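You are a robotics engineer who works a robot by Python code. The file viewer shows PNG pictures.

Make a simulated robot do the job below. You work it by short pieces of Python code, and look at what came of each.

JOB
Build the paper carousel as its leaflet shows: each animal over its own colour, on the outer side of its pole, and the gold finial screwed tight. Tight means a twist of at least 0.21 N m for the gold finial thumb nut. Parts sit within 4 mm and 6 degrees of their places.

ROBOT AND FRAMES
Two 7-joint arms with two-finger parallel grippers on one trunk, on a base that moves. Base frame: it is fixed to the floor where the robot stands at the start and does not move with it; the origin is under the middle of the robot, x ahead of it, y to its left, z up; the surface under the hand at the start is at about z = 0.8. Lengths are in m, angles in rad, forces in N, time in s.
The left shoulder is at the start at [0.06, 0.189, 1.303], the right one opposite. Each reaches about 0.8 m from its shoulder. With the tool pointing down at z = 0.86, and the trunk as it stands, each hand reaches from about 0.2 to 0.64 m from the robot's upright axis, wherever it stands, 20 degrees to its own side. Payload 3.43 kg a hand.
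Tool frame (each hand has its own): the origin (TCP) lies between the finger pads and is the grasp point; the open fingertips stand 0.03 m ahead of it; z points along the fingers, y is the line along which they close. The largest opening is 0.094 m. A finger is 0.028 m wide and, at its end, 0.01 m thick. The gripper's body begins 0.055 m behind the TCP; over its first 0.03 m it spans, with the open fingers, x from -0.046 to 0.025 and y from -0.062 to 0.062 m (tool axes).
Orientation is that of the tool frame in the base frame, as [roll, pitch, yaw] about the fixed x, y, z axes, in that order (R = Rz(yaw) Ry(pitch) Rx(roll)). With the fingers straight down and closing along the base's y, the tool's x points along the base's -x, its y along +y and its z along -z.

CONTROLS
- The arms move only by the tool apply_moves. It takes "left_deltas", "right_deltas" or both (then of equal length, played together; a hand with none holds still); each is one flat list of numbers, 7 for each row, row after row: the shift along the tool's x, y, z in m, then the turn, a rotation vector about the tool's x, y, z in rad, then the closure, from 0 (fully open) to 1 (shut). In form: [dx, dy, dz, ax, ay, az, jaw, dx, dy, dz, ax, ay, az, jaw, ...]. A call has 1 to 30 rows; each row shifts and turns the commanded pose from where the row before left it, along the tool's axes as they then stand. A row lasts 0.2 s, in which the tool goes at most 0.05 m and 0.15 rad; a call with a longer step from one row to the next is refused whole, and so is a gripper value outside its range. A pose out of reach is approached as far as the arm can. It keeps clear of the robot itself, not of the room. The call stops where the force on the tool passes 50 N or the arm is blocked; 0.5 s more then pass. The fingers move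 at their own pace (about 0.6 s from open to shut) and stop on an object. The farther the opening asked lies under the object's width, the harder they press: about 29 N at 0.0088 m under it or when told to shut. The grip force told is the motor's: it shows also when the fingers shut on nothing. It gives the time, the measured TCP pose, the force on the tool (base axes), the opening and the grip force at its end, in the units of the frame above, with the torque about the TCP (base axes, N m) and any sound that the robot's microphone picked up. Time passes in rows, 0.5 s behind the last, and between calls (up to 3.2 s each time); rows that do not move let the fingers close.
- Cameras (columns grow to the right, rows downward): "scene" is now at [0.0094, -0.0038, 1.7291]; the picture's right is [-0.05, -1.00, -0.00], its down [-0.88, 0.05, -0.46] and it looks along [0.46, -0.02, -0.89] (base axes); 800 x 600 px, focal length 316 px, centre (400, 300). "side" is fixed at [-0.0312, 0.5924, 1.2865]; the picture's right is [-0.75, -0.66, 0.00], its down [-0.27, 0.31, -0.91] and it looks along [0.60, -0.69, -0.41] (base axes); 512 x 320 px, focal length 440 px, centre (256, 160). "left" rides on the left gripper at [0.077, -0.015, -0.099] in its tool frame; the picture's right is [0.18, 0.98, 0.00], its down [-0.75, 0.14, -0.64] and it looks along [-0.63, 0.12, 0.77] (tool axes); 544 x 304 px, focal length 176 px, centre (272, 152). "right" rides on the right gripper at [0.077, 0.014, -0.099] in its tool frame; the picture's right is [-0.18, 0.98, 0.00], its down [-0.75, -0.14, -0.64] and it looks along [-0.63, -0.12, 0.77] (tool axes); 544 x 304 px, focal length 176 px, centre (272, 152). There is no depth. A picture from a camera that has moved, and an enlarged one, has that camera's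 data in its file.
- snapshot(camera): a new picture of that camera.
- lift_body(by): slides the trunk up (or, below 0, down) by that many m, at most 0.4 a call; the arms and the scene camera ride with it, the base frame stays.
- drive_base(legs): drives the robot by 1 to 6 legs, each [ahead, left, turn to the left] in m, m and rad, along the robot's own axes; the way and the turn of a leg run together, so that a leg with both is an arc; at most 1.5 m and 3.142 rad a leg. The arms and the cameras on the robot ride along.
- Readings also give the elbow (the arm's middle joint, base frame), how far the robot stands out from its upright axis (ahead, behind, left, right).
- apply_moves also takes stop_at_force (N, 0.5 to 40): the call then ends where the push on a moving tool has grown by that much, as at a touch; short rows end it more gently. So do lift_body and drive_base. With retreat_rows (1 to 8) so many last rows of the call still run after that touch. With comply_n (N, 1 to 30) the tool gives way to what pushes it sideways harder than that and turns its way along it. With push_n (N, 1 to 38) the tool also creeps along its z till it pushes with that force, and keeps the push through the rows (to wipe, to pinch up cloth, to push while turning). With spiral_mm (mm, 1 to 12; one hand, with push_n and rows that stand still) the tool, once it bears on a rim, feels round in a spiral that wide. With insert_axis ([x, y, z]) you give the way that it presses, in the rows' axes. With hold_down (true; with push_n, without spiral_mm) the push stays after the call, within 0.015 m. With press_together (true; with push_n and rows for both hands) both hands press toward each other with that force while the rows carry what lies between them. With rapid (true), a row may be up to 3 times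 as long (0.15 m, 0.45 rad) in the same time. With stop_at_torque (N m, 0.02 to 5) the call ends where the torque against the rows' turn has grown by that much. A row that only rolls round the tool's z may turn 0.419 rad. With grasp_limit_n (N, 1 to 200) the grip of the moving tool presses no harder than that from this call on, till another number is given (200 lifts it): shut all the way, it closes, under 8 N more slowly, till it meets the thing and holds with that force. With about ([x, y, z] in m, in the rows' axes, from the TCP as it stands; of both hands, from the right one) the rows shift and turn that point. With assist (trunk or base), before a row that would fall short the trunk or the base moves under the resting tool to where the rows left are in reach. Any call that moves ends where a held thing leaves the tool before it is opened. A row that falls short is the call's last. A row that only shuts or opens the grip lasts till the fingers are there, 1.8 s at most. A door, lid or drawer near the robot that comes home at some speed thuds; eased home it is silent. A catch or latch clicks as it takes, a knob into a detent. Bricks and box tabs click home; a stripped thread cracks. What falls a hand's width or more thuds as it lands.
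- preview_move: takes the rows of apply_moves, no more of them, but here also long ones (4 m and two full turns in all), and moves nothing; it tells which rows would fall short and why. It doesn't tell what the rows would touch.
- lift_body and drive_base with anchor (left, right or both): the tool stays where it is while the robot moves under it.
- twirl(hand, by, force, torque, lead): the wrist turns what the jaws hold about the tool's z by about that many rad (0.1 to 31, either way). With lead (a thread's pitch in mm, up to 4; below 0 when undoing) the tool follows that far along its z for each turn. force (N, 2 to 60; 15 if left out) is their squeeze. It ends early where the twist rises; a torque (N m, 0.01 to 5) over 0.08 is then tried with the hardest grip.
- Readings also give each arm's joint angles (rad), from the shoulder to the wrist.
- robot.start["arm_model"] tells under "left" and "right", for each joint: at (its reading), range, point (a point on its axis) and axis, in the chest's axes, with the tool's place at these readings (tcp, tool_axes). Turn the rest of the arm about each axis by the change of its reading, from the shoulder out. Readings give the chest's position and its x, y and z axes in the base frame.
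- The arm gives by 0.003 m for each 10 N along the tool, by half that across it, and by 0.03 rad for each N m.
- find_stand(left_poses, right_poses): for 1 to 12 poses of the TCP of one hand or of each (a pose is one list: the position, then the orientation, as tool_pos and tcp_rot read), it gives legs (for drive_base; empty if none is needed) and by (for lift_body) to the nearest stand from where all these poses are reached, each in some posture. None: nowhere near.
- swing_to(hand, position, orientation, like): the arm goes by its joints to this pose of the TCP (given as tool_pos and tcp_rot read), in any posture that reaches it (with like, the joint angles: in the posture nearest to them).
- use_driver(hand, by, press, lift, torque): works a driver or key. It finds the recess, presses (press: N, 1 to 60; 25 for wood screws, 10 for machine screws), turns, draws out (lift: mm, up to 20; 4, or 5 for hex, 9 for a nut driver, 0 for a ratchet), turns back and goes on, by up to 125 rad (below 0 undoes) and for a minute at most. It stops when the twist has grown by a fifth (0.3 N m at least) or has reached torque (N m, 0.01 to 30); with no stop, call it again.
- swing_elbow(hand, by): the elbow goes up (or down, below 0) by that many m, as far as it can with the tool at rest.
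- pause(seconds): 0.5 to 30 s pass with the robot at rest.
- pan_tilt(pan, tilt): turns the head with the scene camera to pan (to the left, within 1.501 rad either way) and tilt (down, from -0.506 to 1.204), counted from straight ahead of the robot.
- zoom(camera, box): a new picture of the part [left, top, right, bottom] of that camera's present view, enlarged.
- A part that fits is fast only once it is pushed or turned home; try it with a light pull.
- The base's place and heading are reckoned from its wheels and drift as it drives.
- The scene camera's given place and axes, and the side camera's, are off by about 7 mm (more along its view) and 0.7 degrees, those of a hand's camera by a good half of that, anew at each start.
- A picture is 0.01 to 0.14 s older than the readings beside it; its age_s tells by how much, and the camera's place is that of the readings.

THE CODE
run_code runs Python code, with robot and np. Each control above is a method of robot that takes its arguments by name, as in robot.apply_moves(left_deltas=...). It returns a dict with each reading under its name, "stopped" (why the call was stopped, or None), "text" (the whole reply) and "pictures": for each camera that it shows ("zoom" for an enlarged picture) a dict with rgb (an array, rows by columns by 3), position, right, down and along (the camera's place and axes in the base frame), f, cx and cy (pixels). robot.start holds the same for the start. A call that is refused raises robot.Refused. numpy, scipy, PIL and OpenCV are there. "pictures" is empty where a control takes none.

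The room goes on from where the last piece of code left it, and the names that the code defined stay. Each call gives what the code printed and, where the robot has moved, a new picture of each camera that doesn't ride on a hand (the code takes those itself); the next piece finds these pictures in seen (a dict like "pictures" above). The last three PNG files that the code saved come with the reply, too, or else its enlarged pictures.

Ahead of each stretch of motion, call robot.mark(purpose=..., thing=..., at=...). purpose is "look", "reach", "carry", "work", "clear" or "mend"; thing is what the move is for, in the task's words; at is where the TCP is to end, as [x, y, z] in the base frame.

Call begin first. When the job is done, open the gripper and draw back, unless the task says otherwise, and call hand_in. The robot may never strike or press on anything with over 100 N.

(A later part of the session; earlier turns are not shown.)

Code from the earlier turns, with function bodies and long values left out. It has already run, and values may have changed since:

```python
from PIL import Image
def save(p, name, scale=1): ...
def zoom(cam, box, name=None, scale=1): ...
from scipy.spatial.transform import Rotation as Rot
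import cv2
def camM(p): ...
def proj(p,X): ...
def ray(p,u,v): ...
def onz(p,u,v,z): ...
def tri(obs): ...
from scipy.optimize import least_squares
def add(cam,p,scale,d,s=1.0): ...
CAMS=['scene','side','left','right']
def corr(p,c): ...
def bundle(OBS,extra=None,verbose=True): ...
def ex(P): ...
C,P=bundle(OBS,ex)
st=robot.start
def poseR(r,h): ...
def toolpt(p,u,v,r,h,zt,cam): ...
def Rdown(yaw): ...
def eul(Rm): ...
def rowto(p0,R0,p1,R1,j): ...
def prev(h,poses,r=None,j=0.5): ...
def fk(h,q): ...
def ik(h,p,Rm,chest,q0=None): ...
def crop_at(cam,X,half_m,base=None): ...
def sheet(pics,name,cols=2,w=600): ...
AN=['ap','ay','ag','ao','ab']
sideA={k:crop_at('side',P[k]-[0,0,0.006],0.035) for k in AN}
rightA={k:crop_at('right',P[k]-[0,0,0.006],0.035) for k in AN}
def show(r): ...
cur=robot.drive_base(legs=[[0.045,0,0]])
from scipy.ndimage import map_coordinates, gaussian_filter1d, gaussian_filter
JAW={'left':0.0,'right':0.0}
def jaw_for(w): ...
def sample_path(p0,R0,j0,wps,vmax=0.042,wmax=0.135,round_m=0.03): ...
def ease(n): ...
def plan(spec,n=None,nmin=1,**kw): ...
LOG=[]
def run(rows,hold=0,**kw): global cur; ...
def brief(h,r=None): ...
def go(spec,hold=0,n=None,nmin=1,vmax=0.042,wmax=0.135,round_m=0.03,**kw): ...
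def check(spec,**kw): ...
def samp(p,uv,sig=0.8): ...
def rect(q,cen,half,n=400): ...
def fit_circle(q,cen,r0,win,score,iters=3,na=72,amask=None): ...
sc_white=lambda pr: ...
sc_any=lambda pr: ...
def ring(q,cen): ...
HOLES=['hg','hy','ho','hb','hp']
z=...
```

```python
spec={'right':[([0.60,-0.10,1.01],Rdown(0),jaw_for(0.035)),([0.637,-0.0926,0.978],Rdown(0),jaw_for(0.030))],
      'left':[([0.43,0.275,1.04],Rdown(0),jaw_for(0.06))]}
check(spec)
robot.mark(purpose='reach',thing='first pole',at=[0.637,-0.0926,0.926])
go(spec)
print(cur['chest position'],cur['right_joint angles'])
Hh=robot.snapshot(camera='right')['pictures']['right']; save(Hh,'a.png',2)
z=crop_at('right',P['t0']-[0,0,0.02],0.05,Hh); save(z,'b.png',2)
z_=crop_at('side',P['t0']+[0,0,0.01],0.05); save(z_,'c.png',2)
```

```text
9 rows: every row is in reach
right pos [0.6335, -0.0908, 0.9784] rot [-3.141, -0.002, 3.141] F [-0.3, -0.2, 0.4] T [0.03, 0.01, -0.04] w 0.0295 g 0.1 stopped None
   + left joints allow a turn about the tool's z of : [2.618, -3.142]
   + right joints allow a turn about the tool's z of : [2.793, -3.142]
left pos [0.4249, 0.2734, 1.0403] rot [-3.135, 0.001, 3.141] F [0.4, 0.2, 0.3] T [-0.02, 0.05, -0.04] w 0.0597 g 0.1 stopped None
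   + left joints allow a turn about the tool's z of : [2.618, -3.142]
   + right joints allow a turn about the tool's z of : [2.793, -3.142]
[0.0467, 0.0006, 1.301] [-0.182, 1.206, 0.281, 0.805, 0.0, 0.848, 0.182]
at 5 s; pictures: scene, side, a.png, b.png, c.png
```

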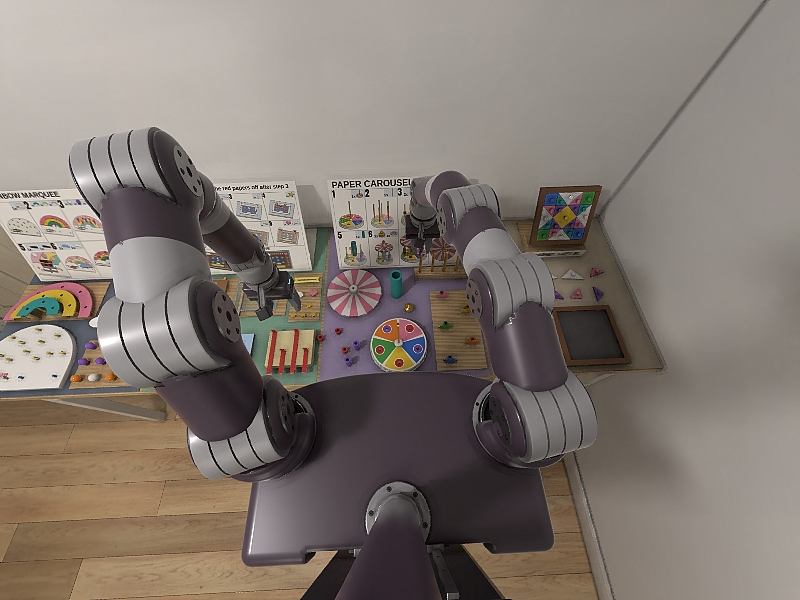

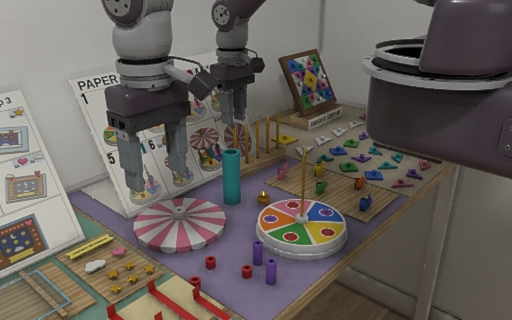

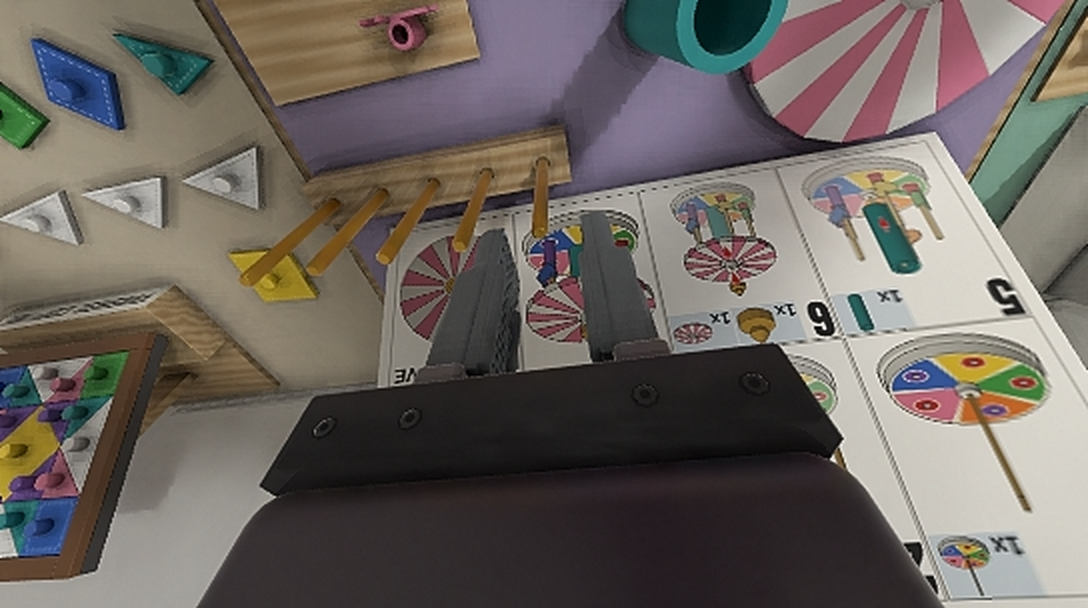

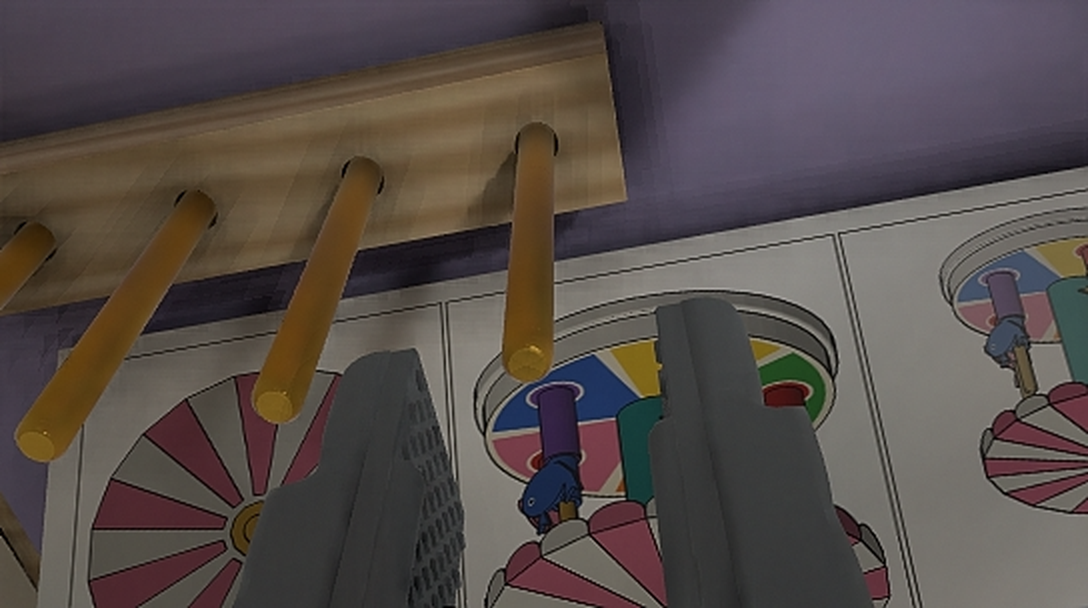

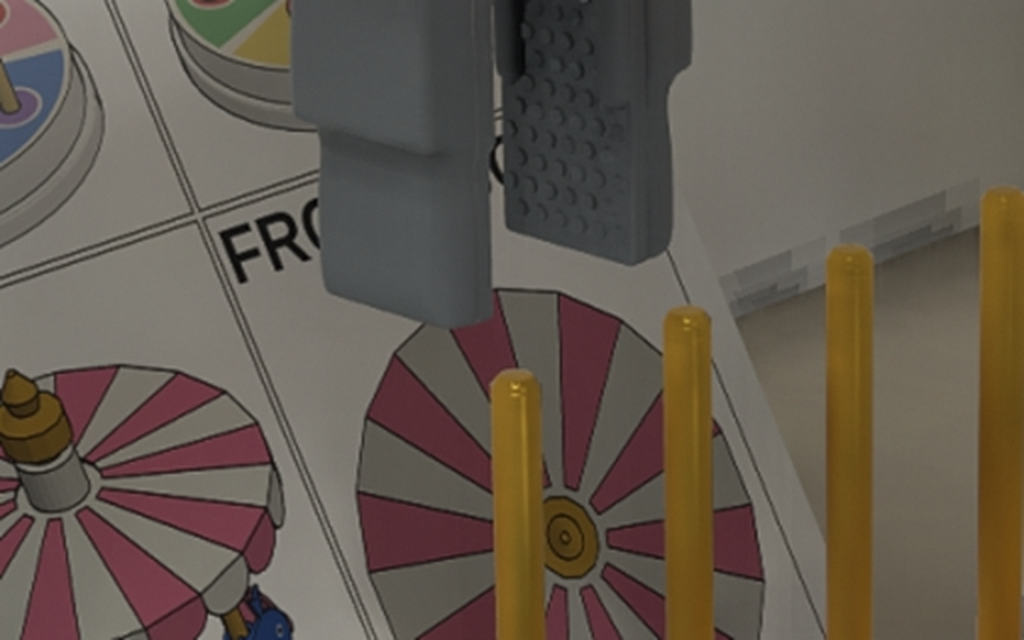

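```python
q=corr(z,C['right'])
pts={'t0':(527,358),'t1':(274,405),'t2':(37,445),'b0':(537,140),'b1':(362,177),'b2':(196,209)}
for k,(u,v) in pts.items():
    print(k,np.round(onz(q,u/2,v/2,0.9314 if k[0]=='t' else 0.8316),4))
qs=corr(z_,C['side'])
for k,(u,v) in {'t0':(516,376),'t1':(687,313),'t2':(850,251)}.items():
    X,res=tri([(q,pts[k][0]/2,pts[k][1]/2),(qs,u/2,v/2)]); print(k,np.round(X,4),np.round(res,4))
# finger tips in side picture vs predicted
t,Rm=poseR(cur,'right')
for y in (0.01475,0.02475,-0.01475,-0.02475):
    for x in (-0.014,0.014):
        print(x,y,np.round(proj(qs,t+Rm@[x,y,0.03])[0]*2),np.round(proj(q,t+Rm@[x,y,0.03])[0]*2))
s=robot.snapshot(camera='right'); print(s['text'])
```

```text
t0 [ 0.6359 -0.0949  0.9314]
t1 [ 0.6368 -0.1351  0.9314]
t2 [ 0.6369 -0.1748  0.9314]
b0 [ 0.636  -0.0944  0.8316]
b1 [ 0.6368 -0.1346  0.8316]
b2 [ 0.6368 -0.1741  0.8316]
t0 [ 0.637  -0.0944  0.9311] [0.001 0.001]
t1 [ 0.6378 -0.1349  0.9307] [0.0008 0.0008]
t2 [ 0.6375 -0.1746  0.9311] [0.0007 0.0007]
-0.014 0.01475 [389. 290.] [670. 465.]
0.014 0.01475 [520. 330.] [645. 283.]
-0.014 0.02475 [343. 306.] [740. 454.]
0.014 0.02475 [474. 347.] [725. 269.]
-0.014 -0.01475 [521. 243.] [468. 496.]
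0.014 -0.01475 [651. 281.] [420. 322.]
-0.014 -0.02475 [564. 227.] [402. 506.]
0.014 -0.02475 [694. 265.] [346. 334.]
taken
at 5 s; pictures: none, as the robot has not moved
```

```python
def grip(h,j=1.0,**kw):
    run({h:[[0]*6+[j]]},**kw); brief(h)
go({'right':[([0.6365,-0.0945,0.926],Rdown(0),jaw_for(0.022))]},nmin=3)
grip('right')
gp=poseR(cur,'right')
Hh=robot.snapshot(camera='right')['pictures']['right']
z=crop_at('right',P['t0']-[0,0,0.05],0.05,Hh); save(z,'b.png',2)
z_=crop_at('side',P['t0']-[0,0,0.03],0.08); save(z_,'c.png',2)
```

```text
right pos [0.6368, -0.0974, 0.9248] rot [3.135, 0.0, 3.141] F [-0.4, -0.6, 0.0] T [-0.02, 0.02, -0.01] w 0.0222 g 0.1 stopped None
   + right joints allow a turn about the tool's z of : [2.793, -3.142]
right pos [0.6373, -0.0971, 0.9249] rot [3.135, -0.001, 3.141] F [-0.2, 0.0, -0.1] T [0.06, -0.02, 0.01] w 0.0067 g 28.6 stopped None
   + left_mean force : [0.03, -0.09, -0.23]
   + right_mean force : [0.28, -0.2, -0.21]
   + right joints allow a turn about the tool's z of : [2.793, -3.142]
at 6 s; pictures: scene, side, b.png, c.png
```

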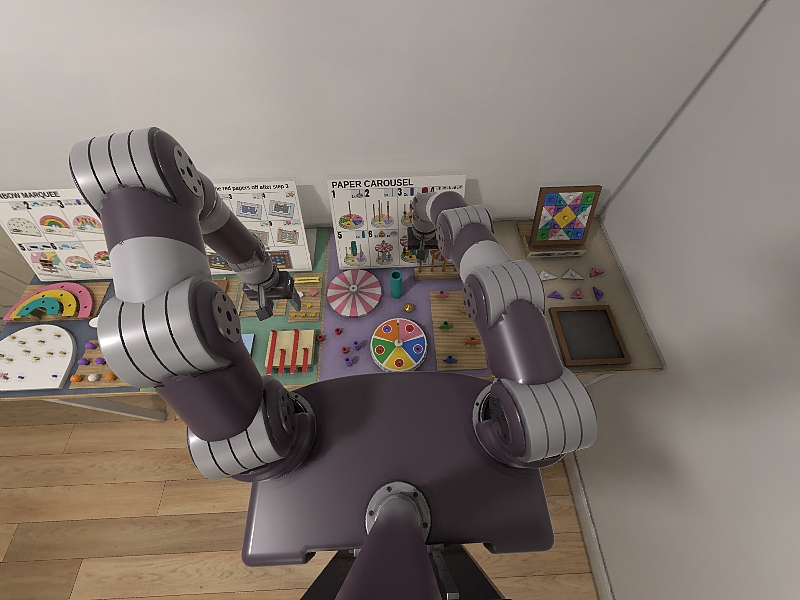

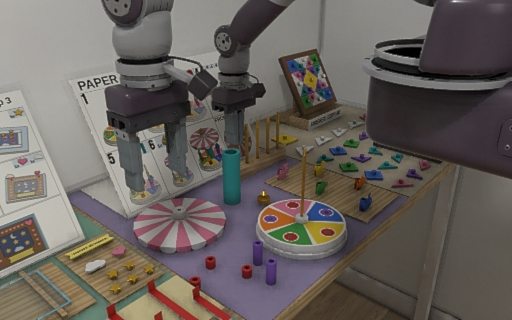

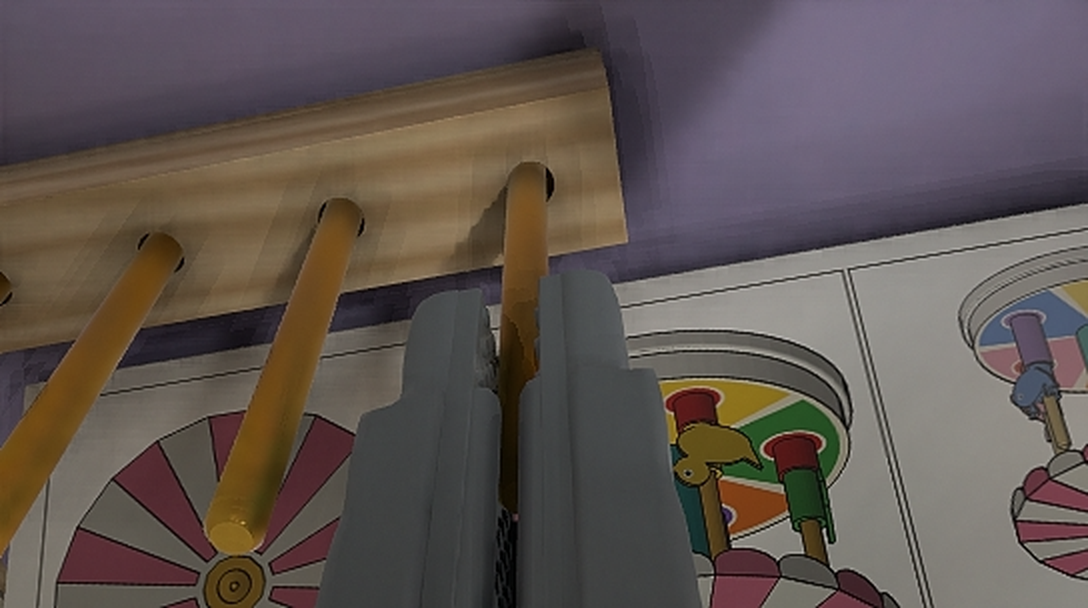

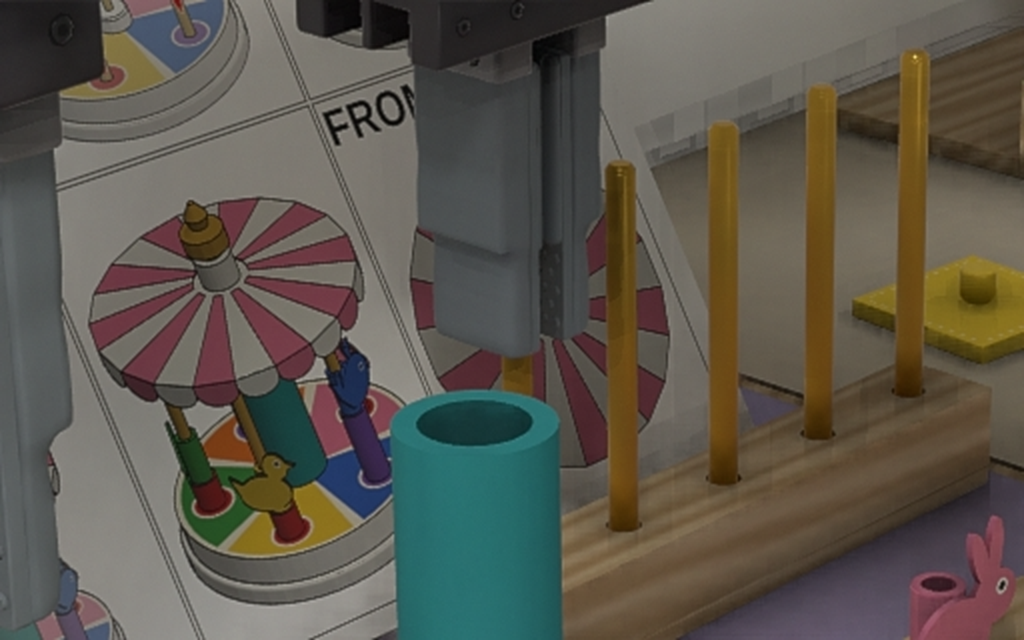

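```python
q=corr(z,C['right'])
pts={'t1':(231,532),'b0':(531,181),'b1':(341,217),'b2':(161,253)}
for k,(u,v) in pts.items():
    print(k,np.round(onz(q,u/2,v/2,0.9314 if k[0]=='t' else 0.8316),4))
print(cur['right_joint angles'],cur['chest position'],cur['chest axes'])
print(cur['text'])
t,Rm=poseR(cur,'right')
print(np.round(Rm.T@(Hh['position']-t),4), np.round(camM(Hh)@Rm,4))
for r in LOG: 
    a,b=fk('right',r['right_joint angles']); A=np.array(r['chest axes']); print(np.round(A.T@a+r['chest position'],4), r['right_tool_pos'], r['right_joint angles'])
```

```text
t1 [ 0.6357 -0.1347  0.9314]
b0 [ 0.6356 -0.0939  0.8316]
b1 [ 0.6357 -0.134   0.8316]
b2 [ 0.6362 -0.1739  0.8316]
[-0.168, 1.391, 0.236, 0.679, 0.009, 0.833, 0.162] [0.0469, 0.0007, 1.301] [[1.0, -0.0004, -0.0024], [0.0004, 1.0, -0.0006], [0.0024, 0.0006, 1.0]]
t: 6.4
left_tool_pos: [0.4252, 0.2734, 1.0402]
left_tcp_rot: [-3.135, 0.001, 3.141]
left_contact_force: [-0.2, 0.2, 0.3]
left_mean force: [0.03, -0.09, -0.23]
left_ft_torque: [0.0, 0.0, 0.02]
left_gripper_width: 0.0597
left_finger_force: 0.0
left_joint angles: [0.264, 0.492, 0.497, 1.897, 0.023, 0.251, -0.286]
left_elbow: [0.3238, 0.2459, 1.5]
right_tool_pos: [0.6373, -0.0971, 0.9249]
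right_tcp_rot: [3.135, -0.001, 3.141]
right_contact_force: [-0.2, 0.0, -0.1]
right_mean force: [0.28, -0.2, -0.21]
right_ft_torque: [0.06, -0.02, 0.01]
right_gripper_width: 0.0067
right_finger_force: 28.6
right_joint angles: [-0.168, 1.391, 0.236, 0.679, 0.009, 0.833, 0.162]
right_elbow: [0.4158, -0.1404, 1.2888]
right joints allow a turn about the tool's z of: [2.793, -3.142]
trunk travel left (down, up): [-0.875, 0.115]
robot x, y, heading: [0.0416, 0.0009, -0.002]
stands out: [0.639, 0.246, 0.323, 0.264]
chest position: [0.0469, 0.0007, 1.301]
chest axes: [[1.0, -0.0004, -0.0024], [0.0004, 1.0, -0.0006], [0.0024, 0.0006, 1.0]]
head pan, tilt: [-0.052, 1.087]
[ 0.0787  0.0143 -0.1011] [[-1.849e-01  9.828e-01 -6.000e-04]
 [-7.523e-01 -1.419e-01 -6.432e-01]
 [-6.322e-01 -1.185e-01  7.657e-01]]
[ 0.6318 -0.0915  0.9787] [0.6335, -0.0908, 0.9784] [-0.182, 1.206, 0.281, 0.805, 0.0, 0.848, 0.182]
[ 0.6339 -0.0974  0.9247] [0.6368, -0.0974, 0.9248] [-0.168, 1.388, 0.239, 0.682, 0.009, 0.829, 0.162]
[ 0.6343 -0.0972  0.9249] [0.6373, -0.0971, 0.9249] [-0.168, 1.391, 0.236, 0.679, 0.009, 0.833, 0.162]
at 6 s; pictures: none, as the robot has not moved
```

```python
t,Rm=poseR(cur,'right')
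spec={'right':[([t[0],t[1],0.992],Rdown(0),1.0),([0.545,-0.075,0.992],Rdown(0),1.0),([0.44,0.035,0.985],Rdown(0),1.0),([0.3656,0.0455,0.975],Rdown(0),1.0),([0.3656,0.0455,0.958],Rdown(0),1.0)]}
check(spec,round_m=0.02)
robot.mark(purpose='carry',thing='first pole',at=[0.3656,0.046,0.93])
go(spec,round_m=0.02)
def look(X,half=0.03,cams=('right','side','left','scene')):
    return {c:crop_at(c,np.array(X,float),half) for c in cams}
V=look(P['hg']+[0,0,0.008]); sheet(list(V.values()),'a.png')
Hh=robot.snapshot(camera='right')['pictures']['right']; save(Hh,'b.png',2)
```

```text
11 rows: every row is in reach
right pos [0.3658, 0.0483, 0.9578] rot [-3.139, 0.008, 3.141] F [1.2, 0.6, -0.7] T [-0.01, 0.01, -0.01] w 0.0067 g 28.7 stopped None
   + right joints allow a turn about the tool's z of : [2.094, -3.665]
at 9 s; pictures: scene, side, a.png, b.png
```

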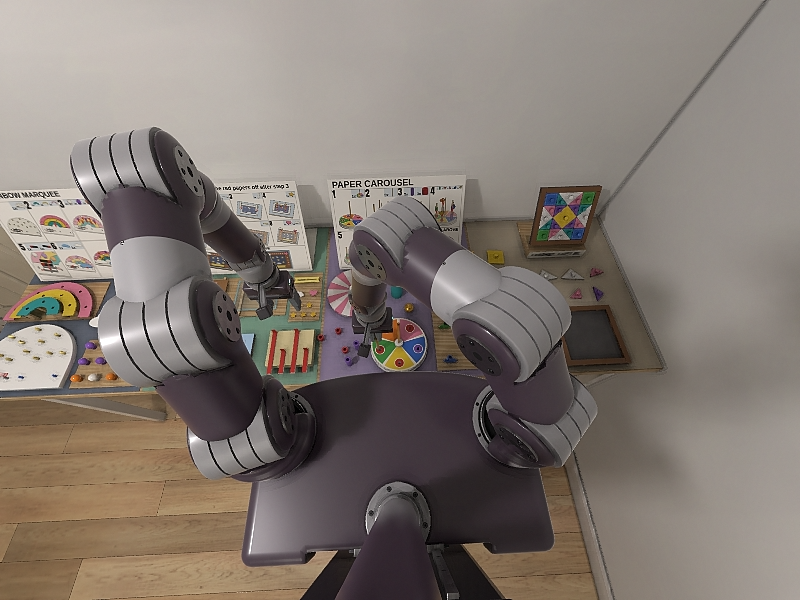

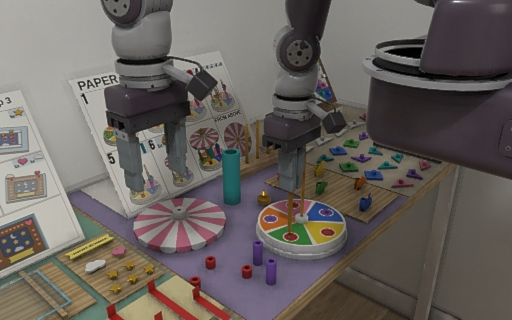

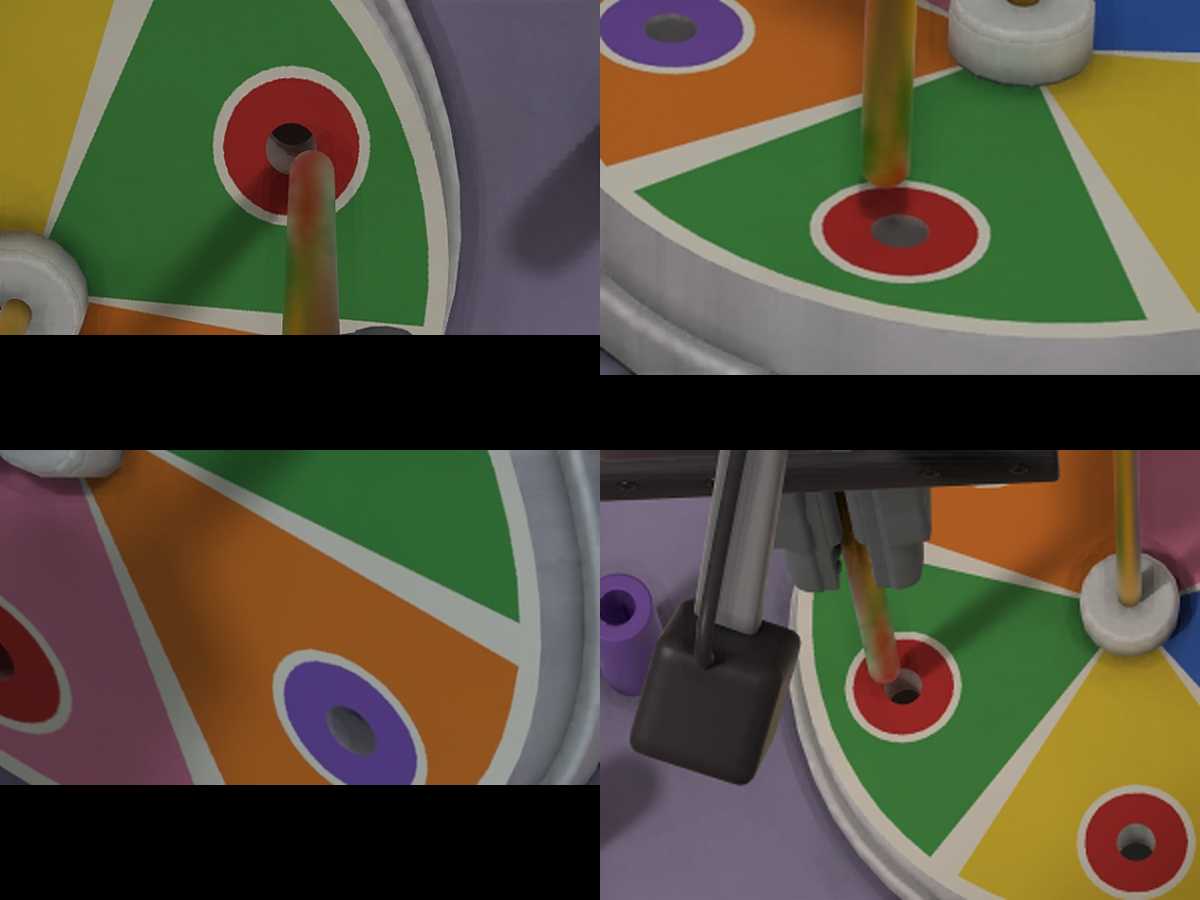

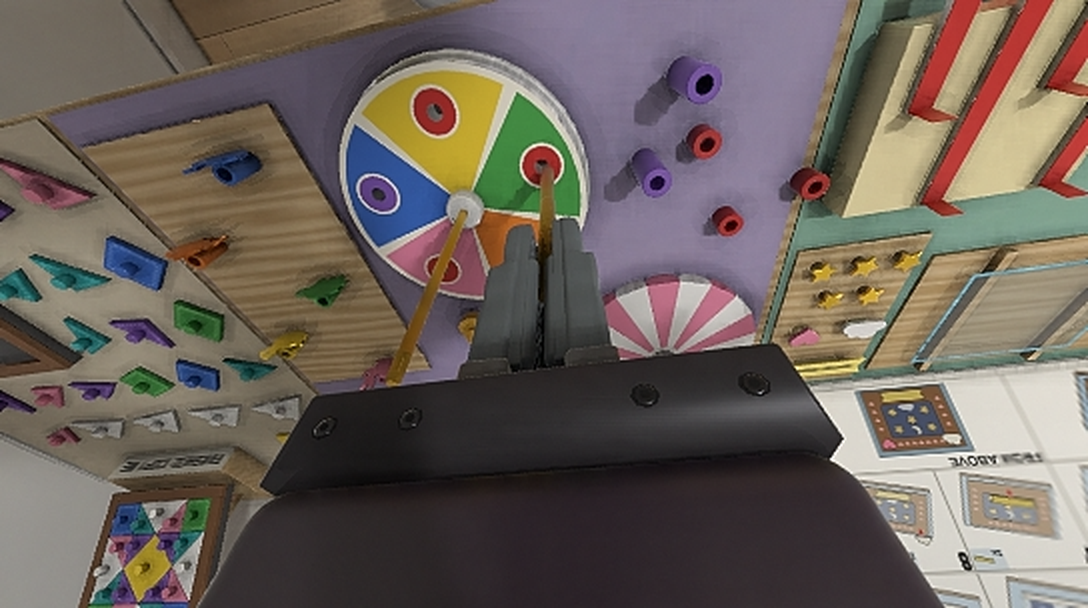

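```python
CMD={'right':(np.array([0.3668,0.0476,0.9592]),Rot.from_euler('xyz',[-3.138,0.007,3.141]).as_matrix()),
     'left':(np.array([0.4256,0.2756,1.0408]),Rot.from_euler('xyz',[-3.139,0.003,3.1415]).as_matrix())}
def plan(spec,n=None,nmin=1,**kw):
    D={}
    for h,wps in spec.items():
        p0,R0=CMD[h]; D[h]=(p0,R0)+sample_path(p0,R0,JAW[h],wps,**kw)
    need=max(d[3][-1] for d in D.values())
    if n is None:
        n=nmin
        while ease(n)[1]<need: n+=1
    S,_=ease(n); out={}
    for h,(p0,R0,A,c,Rend) in D.items():
        rows=[]; p,Rm=p0,R0
        for k,s in enumerate(S[1:]):
            a=np.array([np.interp(s*c[-1],c,A[:,i]) for i in range(7)])
            Rn=Rot.from_rotvec(a[3:6]).as_matrix()@R0 if k<n-1 else Rend
            rows.append(rowto(p,Rm,a[:3],Rn,float(np.clip(a[6],0,1)))); p,Rm=a[:3],Rn
        out[h]=rows
    return out
def run(rows,hold=0,**kw):
    global cur
    args={}
    for h,rw in rows.items():
        rw=list(rw)+[[0]*6+[rw[-1][6]]]*hold
        args[h+'_deltas']=[float(x) for r_ in rw for x in r_]
    cur=robot.apply_moves(**args,**kw)
    for h,rw in rows.items():
        JAW[h]=rw[-1][6]; p,Rm=CMD[h]
        for r_ in rw: p=p+Rm@np.array(r_[:3]); Rm=Rm@Rot.from_rotvec(r_[3:6]).as_matrix()
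        if cur['stopped'] or 'push_n' in kw or 'comply_n' in kw:
            pm,Rmm=poseR(cur,h); CMD[h]=(pm,Rm if np.linalg.norm(Rot.from_matrix(Rm.T@Rmm).as_rotvec())<0.012 else Rmm)
        else: CMD[h]=(p,Rm)
    LOG.append({k:v for k,v in cur.items() if k!='pictures'})
    return cur
def brief(h,r=None):
    r=r or cur; pm,Rm=poseR(r,h)
    print(h,'pos',r[h+'_tool_pos'],'err',np.round((pm-CMD[h][0])*1000,1),np.round(Rot.from_matrix(Rm@CMD[h][1].T).as_rotvec(),3),'rot',r[h+'_tcp_rot'],'F',r.get(h+'_mean force',r[h+'_contact_force']),'T',r[h+'_ft_torque'],'w',r[h+'_gripper_width'],'g',r[h+'_finger_force'],'stopped',r['stopped'])
    for k in r:
        if k not in st and k!='pictures' and 'mean force' not in k and 'joints allow' not in k: print('   +',k,':',r[k])
def aligned(p,cam,holes):
    q=corr(p,C[cam]); ds=[]
    for k in holes:
        res=ring(q,P[k])
        if res is not None and res[2]>0.4: ds.append(P[k]-res[0])
    if not ds: return None,None
    d=np.mean(ds,0); q['position']=q['position']+d
    return q,d
def cyl_fit(qs,A,tilt,rad,srs,win=0.003,fit_tilt=True,tilt_sig=0.02,fit_rad=False,verbose=True):
    """A: axis point; axis dir=(tx,ty,1); srs: per camera (s0,s1) along the axis"""
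    x=np.r_[A[0],A[1],tilt,rad]
    for it in range(4):
        E=[]; d=np.r_[x[2:4],1.0]; d/=np.linalg.norm(d); A_=np.r_[x[:2],A[2]]
        for ci,(q,sr) in enumerate(zip(qs,srs)):
            ss=np.linspace(sr[0],sr[1],40); nrm=np.cross(d,A_-q['position']); nrm/=np.linalg.norm(nrm)
            off=np.linspace(-win,win,61)
            prof={}
            for sg in (1,-1):
                pts=A_+ss[:,None,None]*d+(sg*x[4]+off)[None,:,None]*nrm
                uv=proj(q,pts.reshape(-1,3)).reshape(len(ss),-1,2)
                sc=np.nan_to_num(sc_any(samp(q,uv))); prof[sg]=(uv,sc)
            if it==0:
                tot=gaussian_filter1d(np.sqrt(prof[1][1]).sum(0),1)*gaussian_filter1d(np.sqrt(prof[-1][1]).sum(0),1); k0=tot.argmax()
                wgt=np.exp(-0.5*((np.arange(60)-k0)*(off[1]-off[0])/0.0008)**2)
            else: wgt=np.ones(60)
            for sg in (1,-1):
                uv,sc=prof[sg]; sc=gaussian_filter1d(sc,1,axis=1)*wgt; k=sc.argmax(1)
                for i in range(len(ss)):
                    if sc[i,k[i]]>0.25*np.percentile(sc.max(1),75)>0 and 0<k[i]<59:
                        E.append((ci,sg,ray(q,*(uv[i,k[i]]+uv[i,k[i]+1])/2)))
        O=np.array([qs[e[0]]['position'] for e in E]); Dr=np.array([e[2] for e in E]); SG=np.array([e[1] for e in E]); CI=np.array([e[0] for e in E])
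        def f(y):
            d=np.r_[y[2:4],1.0]; n_=np.cross(d,Dr); n_/=np.linalg.norm(n_,axis=1)[:,None]
            r=((O-np.r_[y[:2],A[2]])*n_).sum(1)-SG*y[4]
            return np.r_[r,(y[2:4]-tilt)/(tilt_sig if fit_tilt else 1e-5)*0.0002,(y[4]-rad)*(0.1 if fit_rad else 10),(y[:2]-A[:2])*0.02]
        s=least_squares(f,x,loss='cauchy',f_scale=0.0002,x_scale=0.001); x=s.x; win=max(win*0.4,0.0007)
    r=s.fun[:len(E)]
    if verbose: print('  inliers',[int((np.abs(r[CI==i])<0.0003).sum()) for i in range(len(qs))],'resid',[round(float(np.median(r[CI==i]))*1000,2) if (CI==i).any() else None for i in range(len(qs))],'rad',round(x[4]*1000,2))
    return np.r_[x[:2],A[2]],x[2:4]
def overlay(q,curves,scale=2):
    im=cv2.resize(np.asarray(q['rgb']).astype(np.uint8),None,fx=scale,fy=scale,interpolation=cv2.INTER_CUBIC)
    for pts,col in curves:
        uv=proj(q,pts)*scale-0.5
        for u,v in uv:
            if abs(u)<1e4 and abs(v)<1e4: cv2.circle(im,(int(round(u)),int(round(v))),1,col,-1)
    return im
def circ(c,r,n=36):
    a=np.linspace(0,2*np.pi,n,endpoint=False); return np.array(c)+np.c_[r*np.cos(a),r*np.sin(a),0*a]
def cyl_lines(q,A,tilt,rad,s0,s1):
    d=np.r_[tilt,1.0]; nrm=np.cross(d,A-q['position']); nrm/=np.linalg.norm(nrm); ss=np.linspace(s0,s1,20)[:,None]
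    return np.r_[A+ss*d+rad*nrm,A+ss*d-rad*nrm]
def pole_look(k,ztip):
    V={'right':crop_at('right',P[k]+[0,0,0.025],0.035),'side':crop_at('side',P[k]+[0,0,0.04],0.055),'scene':crop_at('scene',P[k]+[0,0,0.03],0.04)}
    qs=[];names=[]
    for c,p in V.items():
        q,d=aligned(p,c,[k]); print(c,'shift',None if d is None else np.round(d*1000,2))
        if q is not None: qs.append(q); names.append(c)
    t,Rm=poseR(cur,'right'); A0=t+Rm[:,2]*(t[2]-ztip)+np.r_[TIPOFF,0]; 
    A,tl=cyl_fit(qs,A0,-Rm[:2,2],0.004,[(0.005,0.075)]*len(qs))
    print('tip-hole mm',np.round((A-P[k])[:2]*1000,2),'tilt',np.round(tl,4),'tool tilt',np.round(-Rm[:2,2],4),'tip - tool axis',np.round((A-A0)[:2]*1000+TIPOFF*1000,2))
    sheet([overlay(q,[(circ(P[k],0.0125),(255,255,0)),(circ(P[k],0.0045),(0,255,255)),(circ(A,0.0025),(0,255,0)),(cyl_lines(q,A,tl,0.004,0.002,0.08),(0,255,0))]) for q in qs],'a.png',w=800)
    return A,tl,qs
TIPOFF=np.zeros(2)
A,tl,qs=pole_look('hg',0.839)
```

```text
right shift [0.84 1.54 0.  ]
side shift [ 0.52 -0.1   0.  ]
scene shift [0.2  0.23 0.  ]
  inliers [55, 52, 68] resid [-0.17, 0.13, 0.08] rad 3.96
tip-hole mm [0.25 3.7 ] tilt [0.0032 0.003 ] tool tilt [-0.008   0.0026] tip - tool axis [-0.86  2.99]
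at 9 s; pictures: a.png
```

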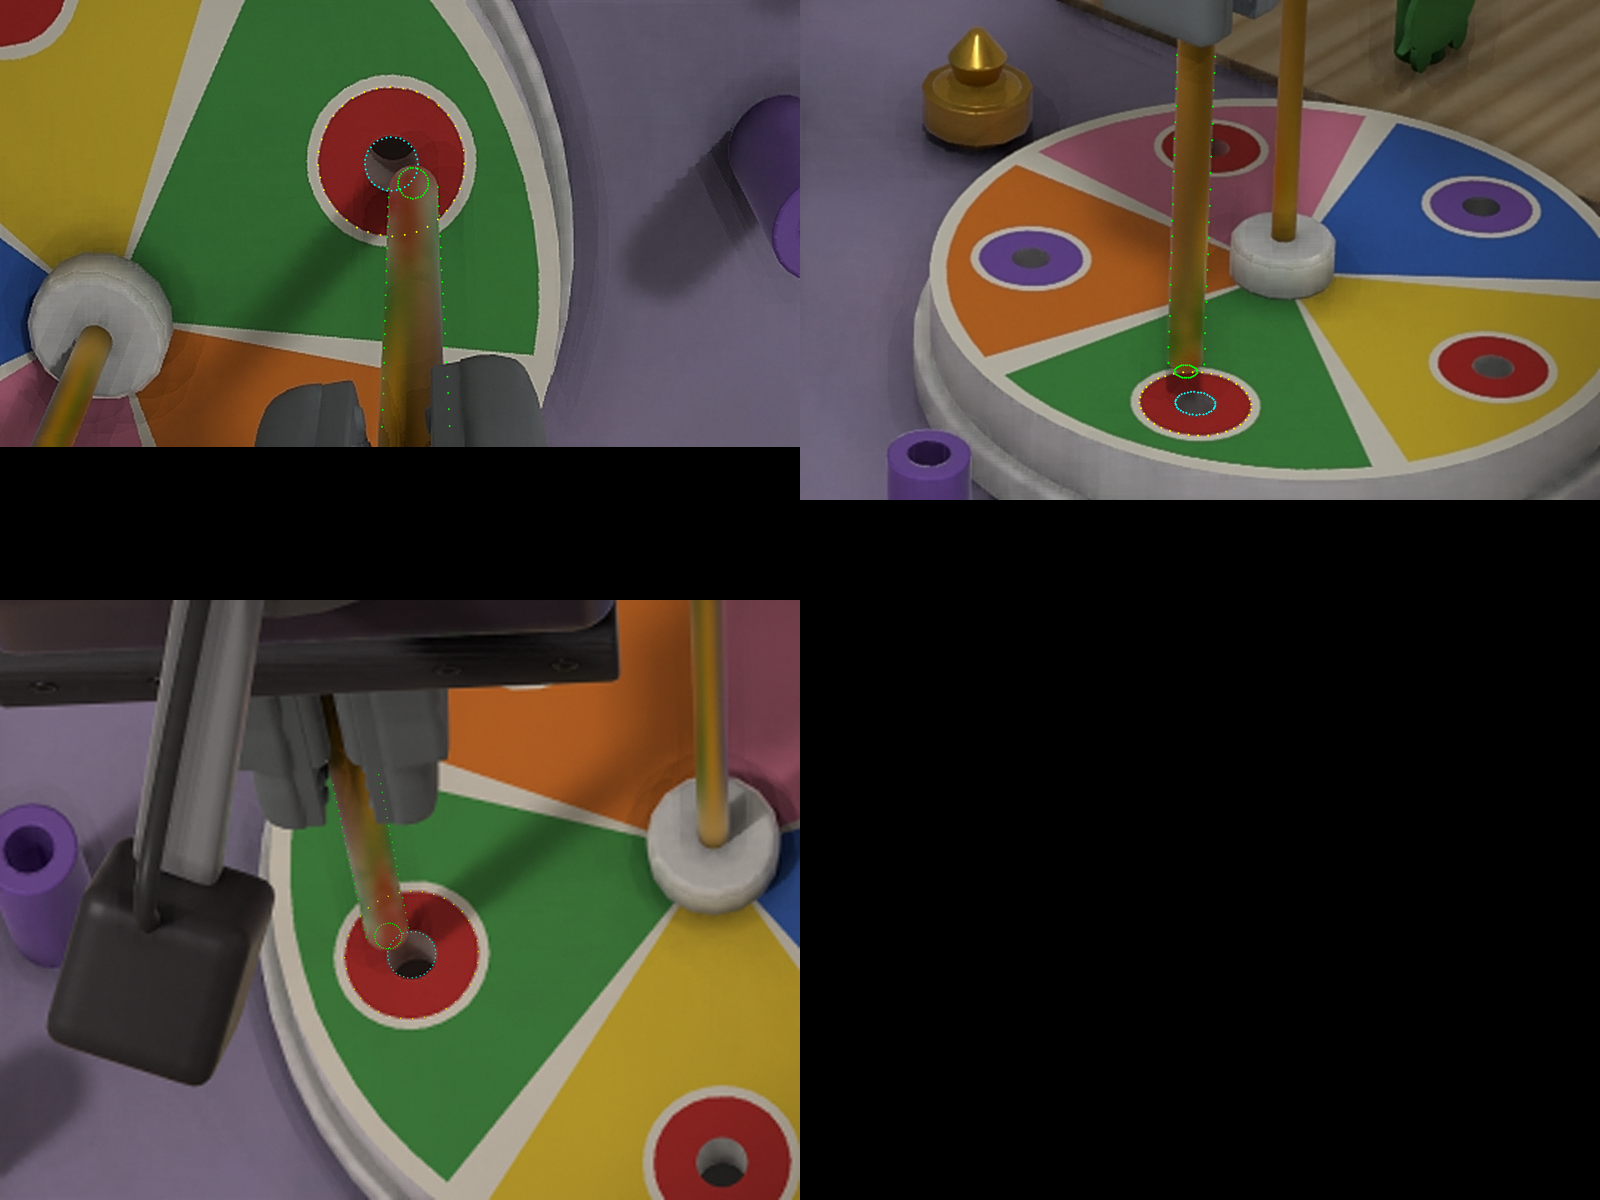

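```python
def wrows(h,steps,j=None,Rm=None):
    """rows from world steps"""
    Rm=CMD[h][1]; j=JAW[h] if j is None else j
    return [list(Rm.T@np.array(s,float))+[0,0,0,j] for s in steps]
d=(P['hg']-A)[:2]
steps=[[d[0]*0.7,d[1]*0.7,-0.002],[d[0]*0.3,d[1]*0.3,-0.003]]+[[0,0,-0.004]]*7
run({'right':wrows('right',steps)},stop_at_force=6); brief('right')
V=look(P['hg']+[0,0,0.008],cams=('right','side')); sheet(list(V.values()),'a.png')
```

```text
right pos [0.364, 0.0433, 0.9309] err [0. 0. 0.] [ 0.001 -0.001  0.   ] rot [-3.139, 0.008, 3.141] F [-0.4, -0.1, -0.4] T [0.0, -0.07, 0.04] w 0.0067 g 29.2 stopped stopped in row 9 (right hand): the force on the tool changed by as much as was asked; the commanded pose now lies on the row's line, as far along as the tool got
   + stopped in row 9 (right hand) : the force on the tool changed by as much as was asked; the commanded pose now lies on the row's line, as far along as the tool got
at 11 s; pictures: scene, side, a.png
```

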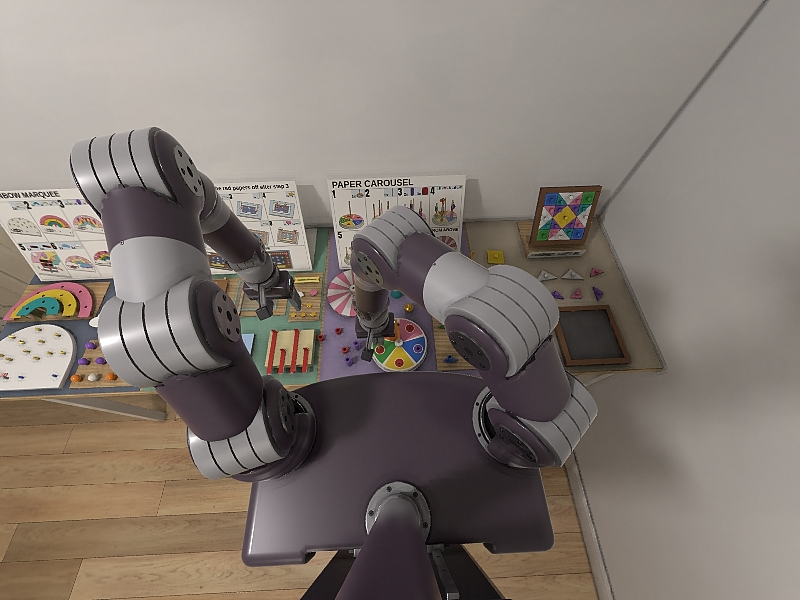

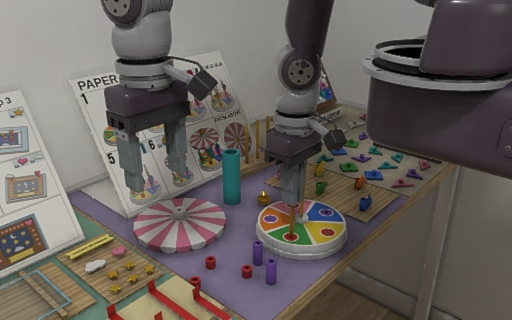

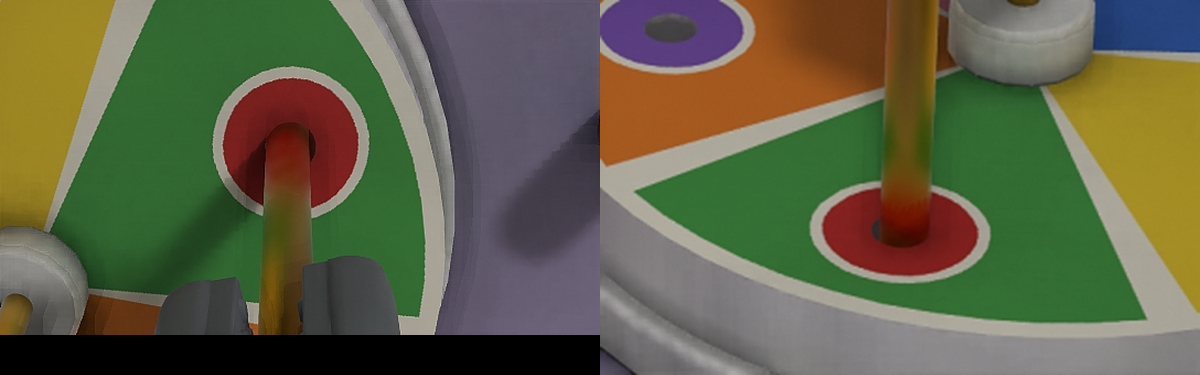

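```python
def run(rows,hold=0,**kw):
    global cur
    args={}; full={}
    for h,rw in rows.items():
        rw=list(rw)+[[0]*6+[rw[-1][6]]]*hold; full[h]=rw
        args[h+'_deltas']=[float(x) for r_ in rw for x in r_]
    cur=robot.apply_moves(**args,**kw)
    import re
    for h,rw in full.items():
        p,Rm=CMD[h]; pm,Rmm=poseR(cur,h); stop=None
        if cur['stopped']:
            m=re.search(r'row (\d+)',cur['stopped']); stop=int(m.group(1)) if m else None
        for i,r_ in enumerate(rw):
            step=Rm@np.array(r_[:3]); JAW[h]=r_[6]
            if stop is not None and i+1==stop:
                if np.linalg.norm(step)>1e-6:
                    u=step/np.linalg.norm(step); p=p+u*((pm-p)@u)
                break
            p=p+step; Rm=Rm@Rot.from_rotvec(r_[3:6]).as_matrix()
        if 'push_n' in kw: p=p+Rm[:,2]*((pm-p)@Rm[:,2])
        if np.linalg.norm(p-pm)>0.006 or np.linalg.norm(Rot.from_matrix(Rm.T@Rmm).as_rotvec())>0.025:
            print('  !! CMD resync',h,np.round((pm-p)*1000,1)); p,Rm=pm,Rmm
        CMD[h]=(p,Rm)
    LOG.append({k:v for k,v in cur.items() if k!='pictures'})
    return cur
CMD['right']=(np.array([0.3668+d[0],0.0476+d[1],0.9309]),CMD['right'][1])
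robot.mark(purpose='work',thing='first pole',at=[0.365,0.0435,0.929])
run({'right':wrows('right',[[0,0,-0.002]]*4)},stop_at_force=14); brief('right')
```

```text
right pos [0.3641, 0.0437, 0.9309] err [-2.4 -0.2  0. ] [-0.001  0.001  0.001] rot [-3.137, 0.006, -3.141] F [1.2, -0.1, -0.6] T [0.02, -0.06, -0.01] w 0.0067 g 29.1 stopped stopped in row 4 (right hand): the force on the tool changed by as much as was asked; the commanded pose now lies on the row's line, as far along as the tool got
   + stopped in row 4 (right hand) : the force on the tool changed by as much as was asked; the commanded pose now lies on the row's line, as far along as the tool got
at 13 s; pictures: scene, side
```

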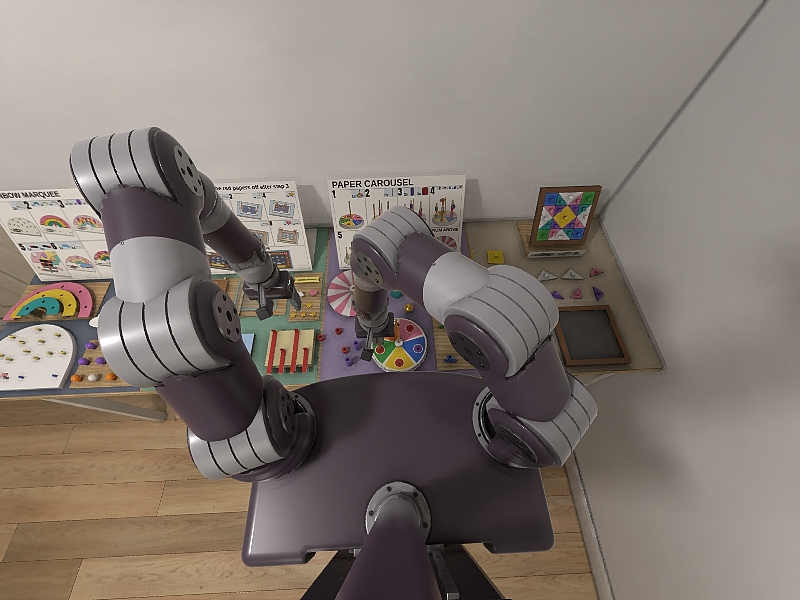

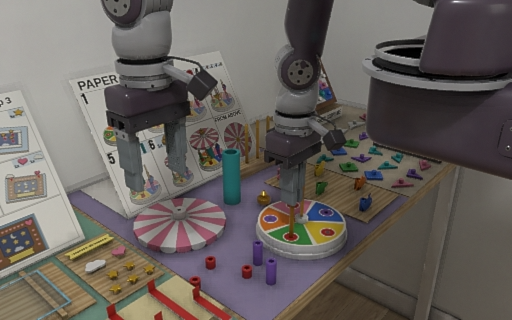

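```python
OFF={'right':np.array([0.0,-0.003,0.0]),'left':np.zeros(3)}
def release(h,thing,w,up,Rm=None):
    p,R0=CMD[h]; tgt=p+np.array(up,float)
    robot.mark(purpose='clear',thing=thing,at=[float(v) for v in tgt])
    j=jaw_for(w); JAW[h]=j
    rows=plan({h:[(tgt,R0 if Rm is None else Rm,j)]},nmin=2)
    run({h:[[0]*6+[j]]+rows[h]}); brief(h)
def pick_pole(k,name,via):
    g=np.r_[P[k][:2]+OFF['right'][:2],0.926]; j=jaw_for(0.026)
    robot.mark(purpose='reach',thing=name,at=[float(v) for v in g])
    rows=plan({'right':[(v,Rdown(0),j) for v in via]+[([g[0],g[1],0.995],Rdown(0),j),(g,Rdown(0),j)]},round_m=0.025)
    run({'right':rows['right']+[[0]*6+[j],[0]*6+[1.0]]}); brief('right')
release('right','first pole',0.026,[0,0,0.055])
V=look(P['hg']+[0,0,0.06],0.07,cams=('right','side')); sheet(list(V.values()),'a.png')
pick_pole('t1','second pole',[[0.39,0.04,1.02],[0.48,-0.03,1.02]])
z=crop_at('right',P['t1']-[0,0,0.05],0.05); save(z,'b.png',2)
```

```text
right pos [0.3648, 0.0464, 0.9873] err [-1.7  2.5  1.4] [-0.001  0.001  0.001] rot [-3.137, 0.006, -3.141] F [0.7, 0.3, 0.4] T [0.0, -0.01, 0.0] w 0.026 g 0.0 stopped None
right pos [0.6359, -0.1344, 0.9252] err [-1.1  1.2 -0.8] [-0.004  0.004 -0.004] rot [-3.138, -0.004, 3.138] F [0.15, -0.09, -0.02] T [0.0, -0.03, 0.01] w 0.0068 g 29.5 stopped None
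at 18 s; pictures: scene, side, a.png, b.png
```

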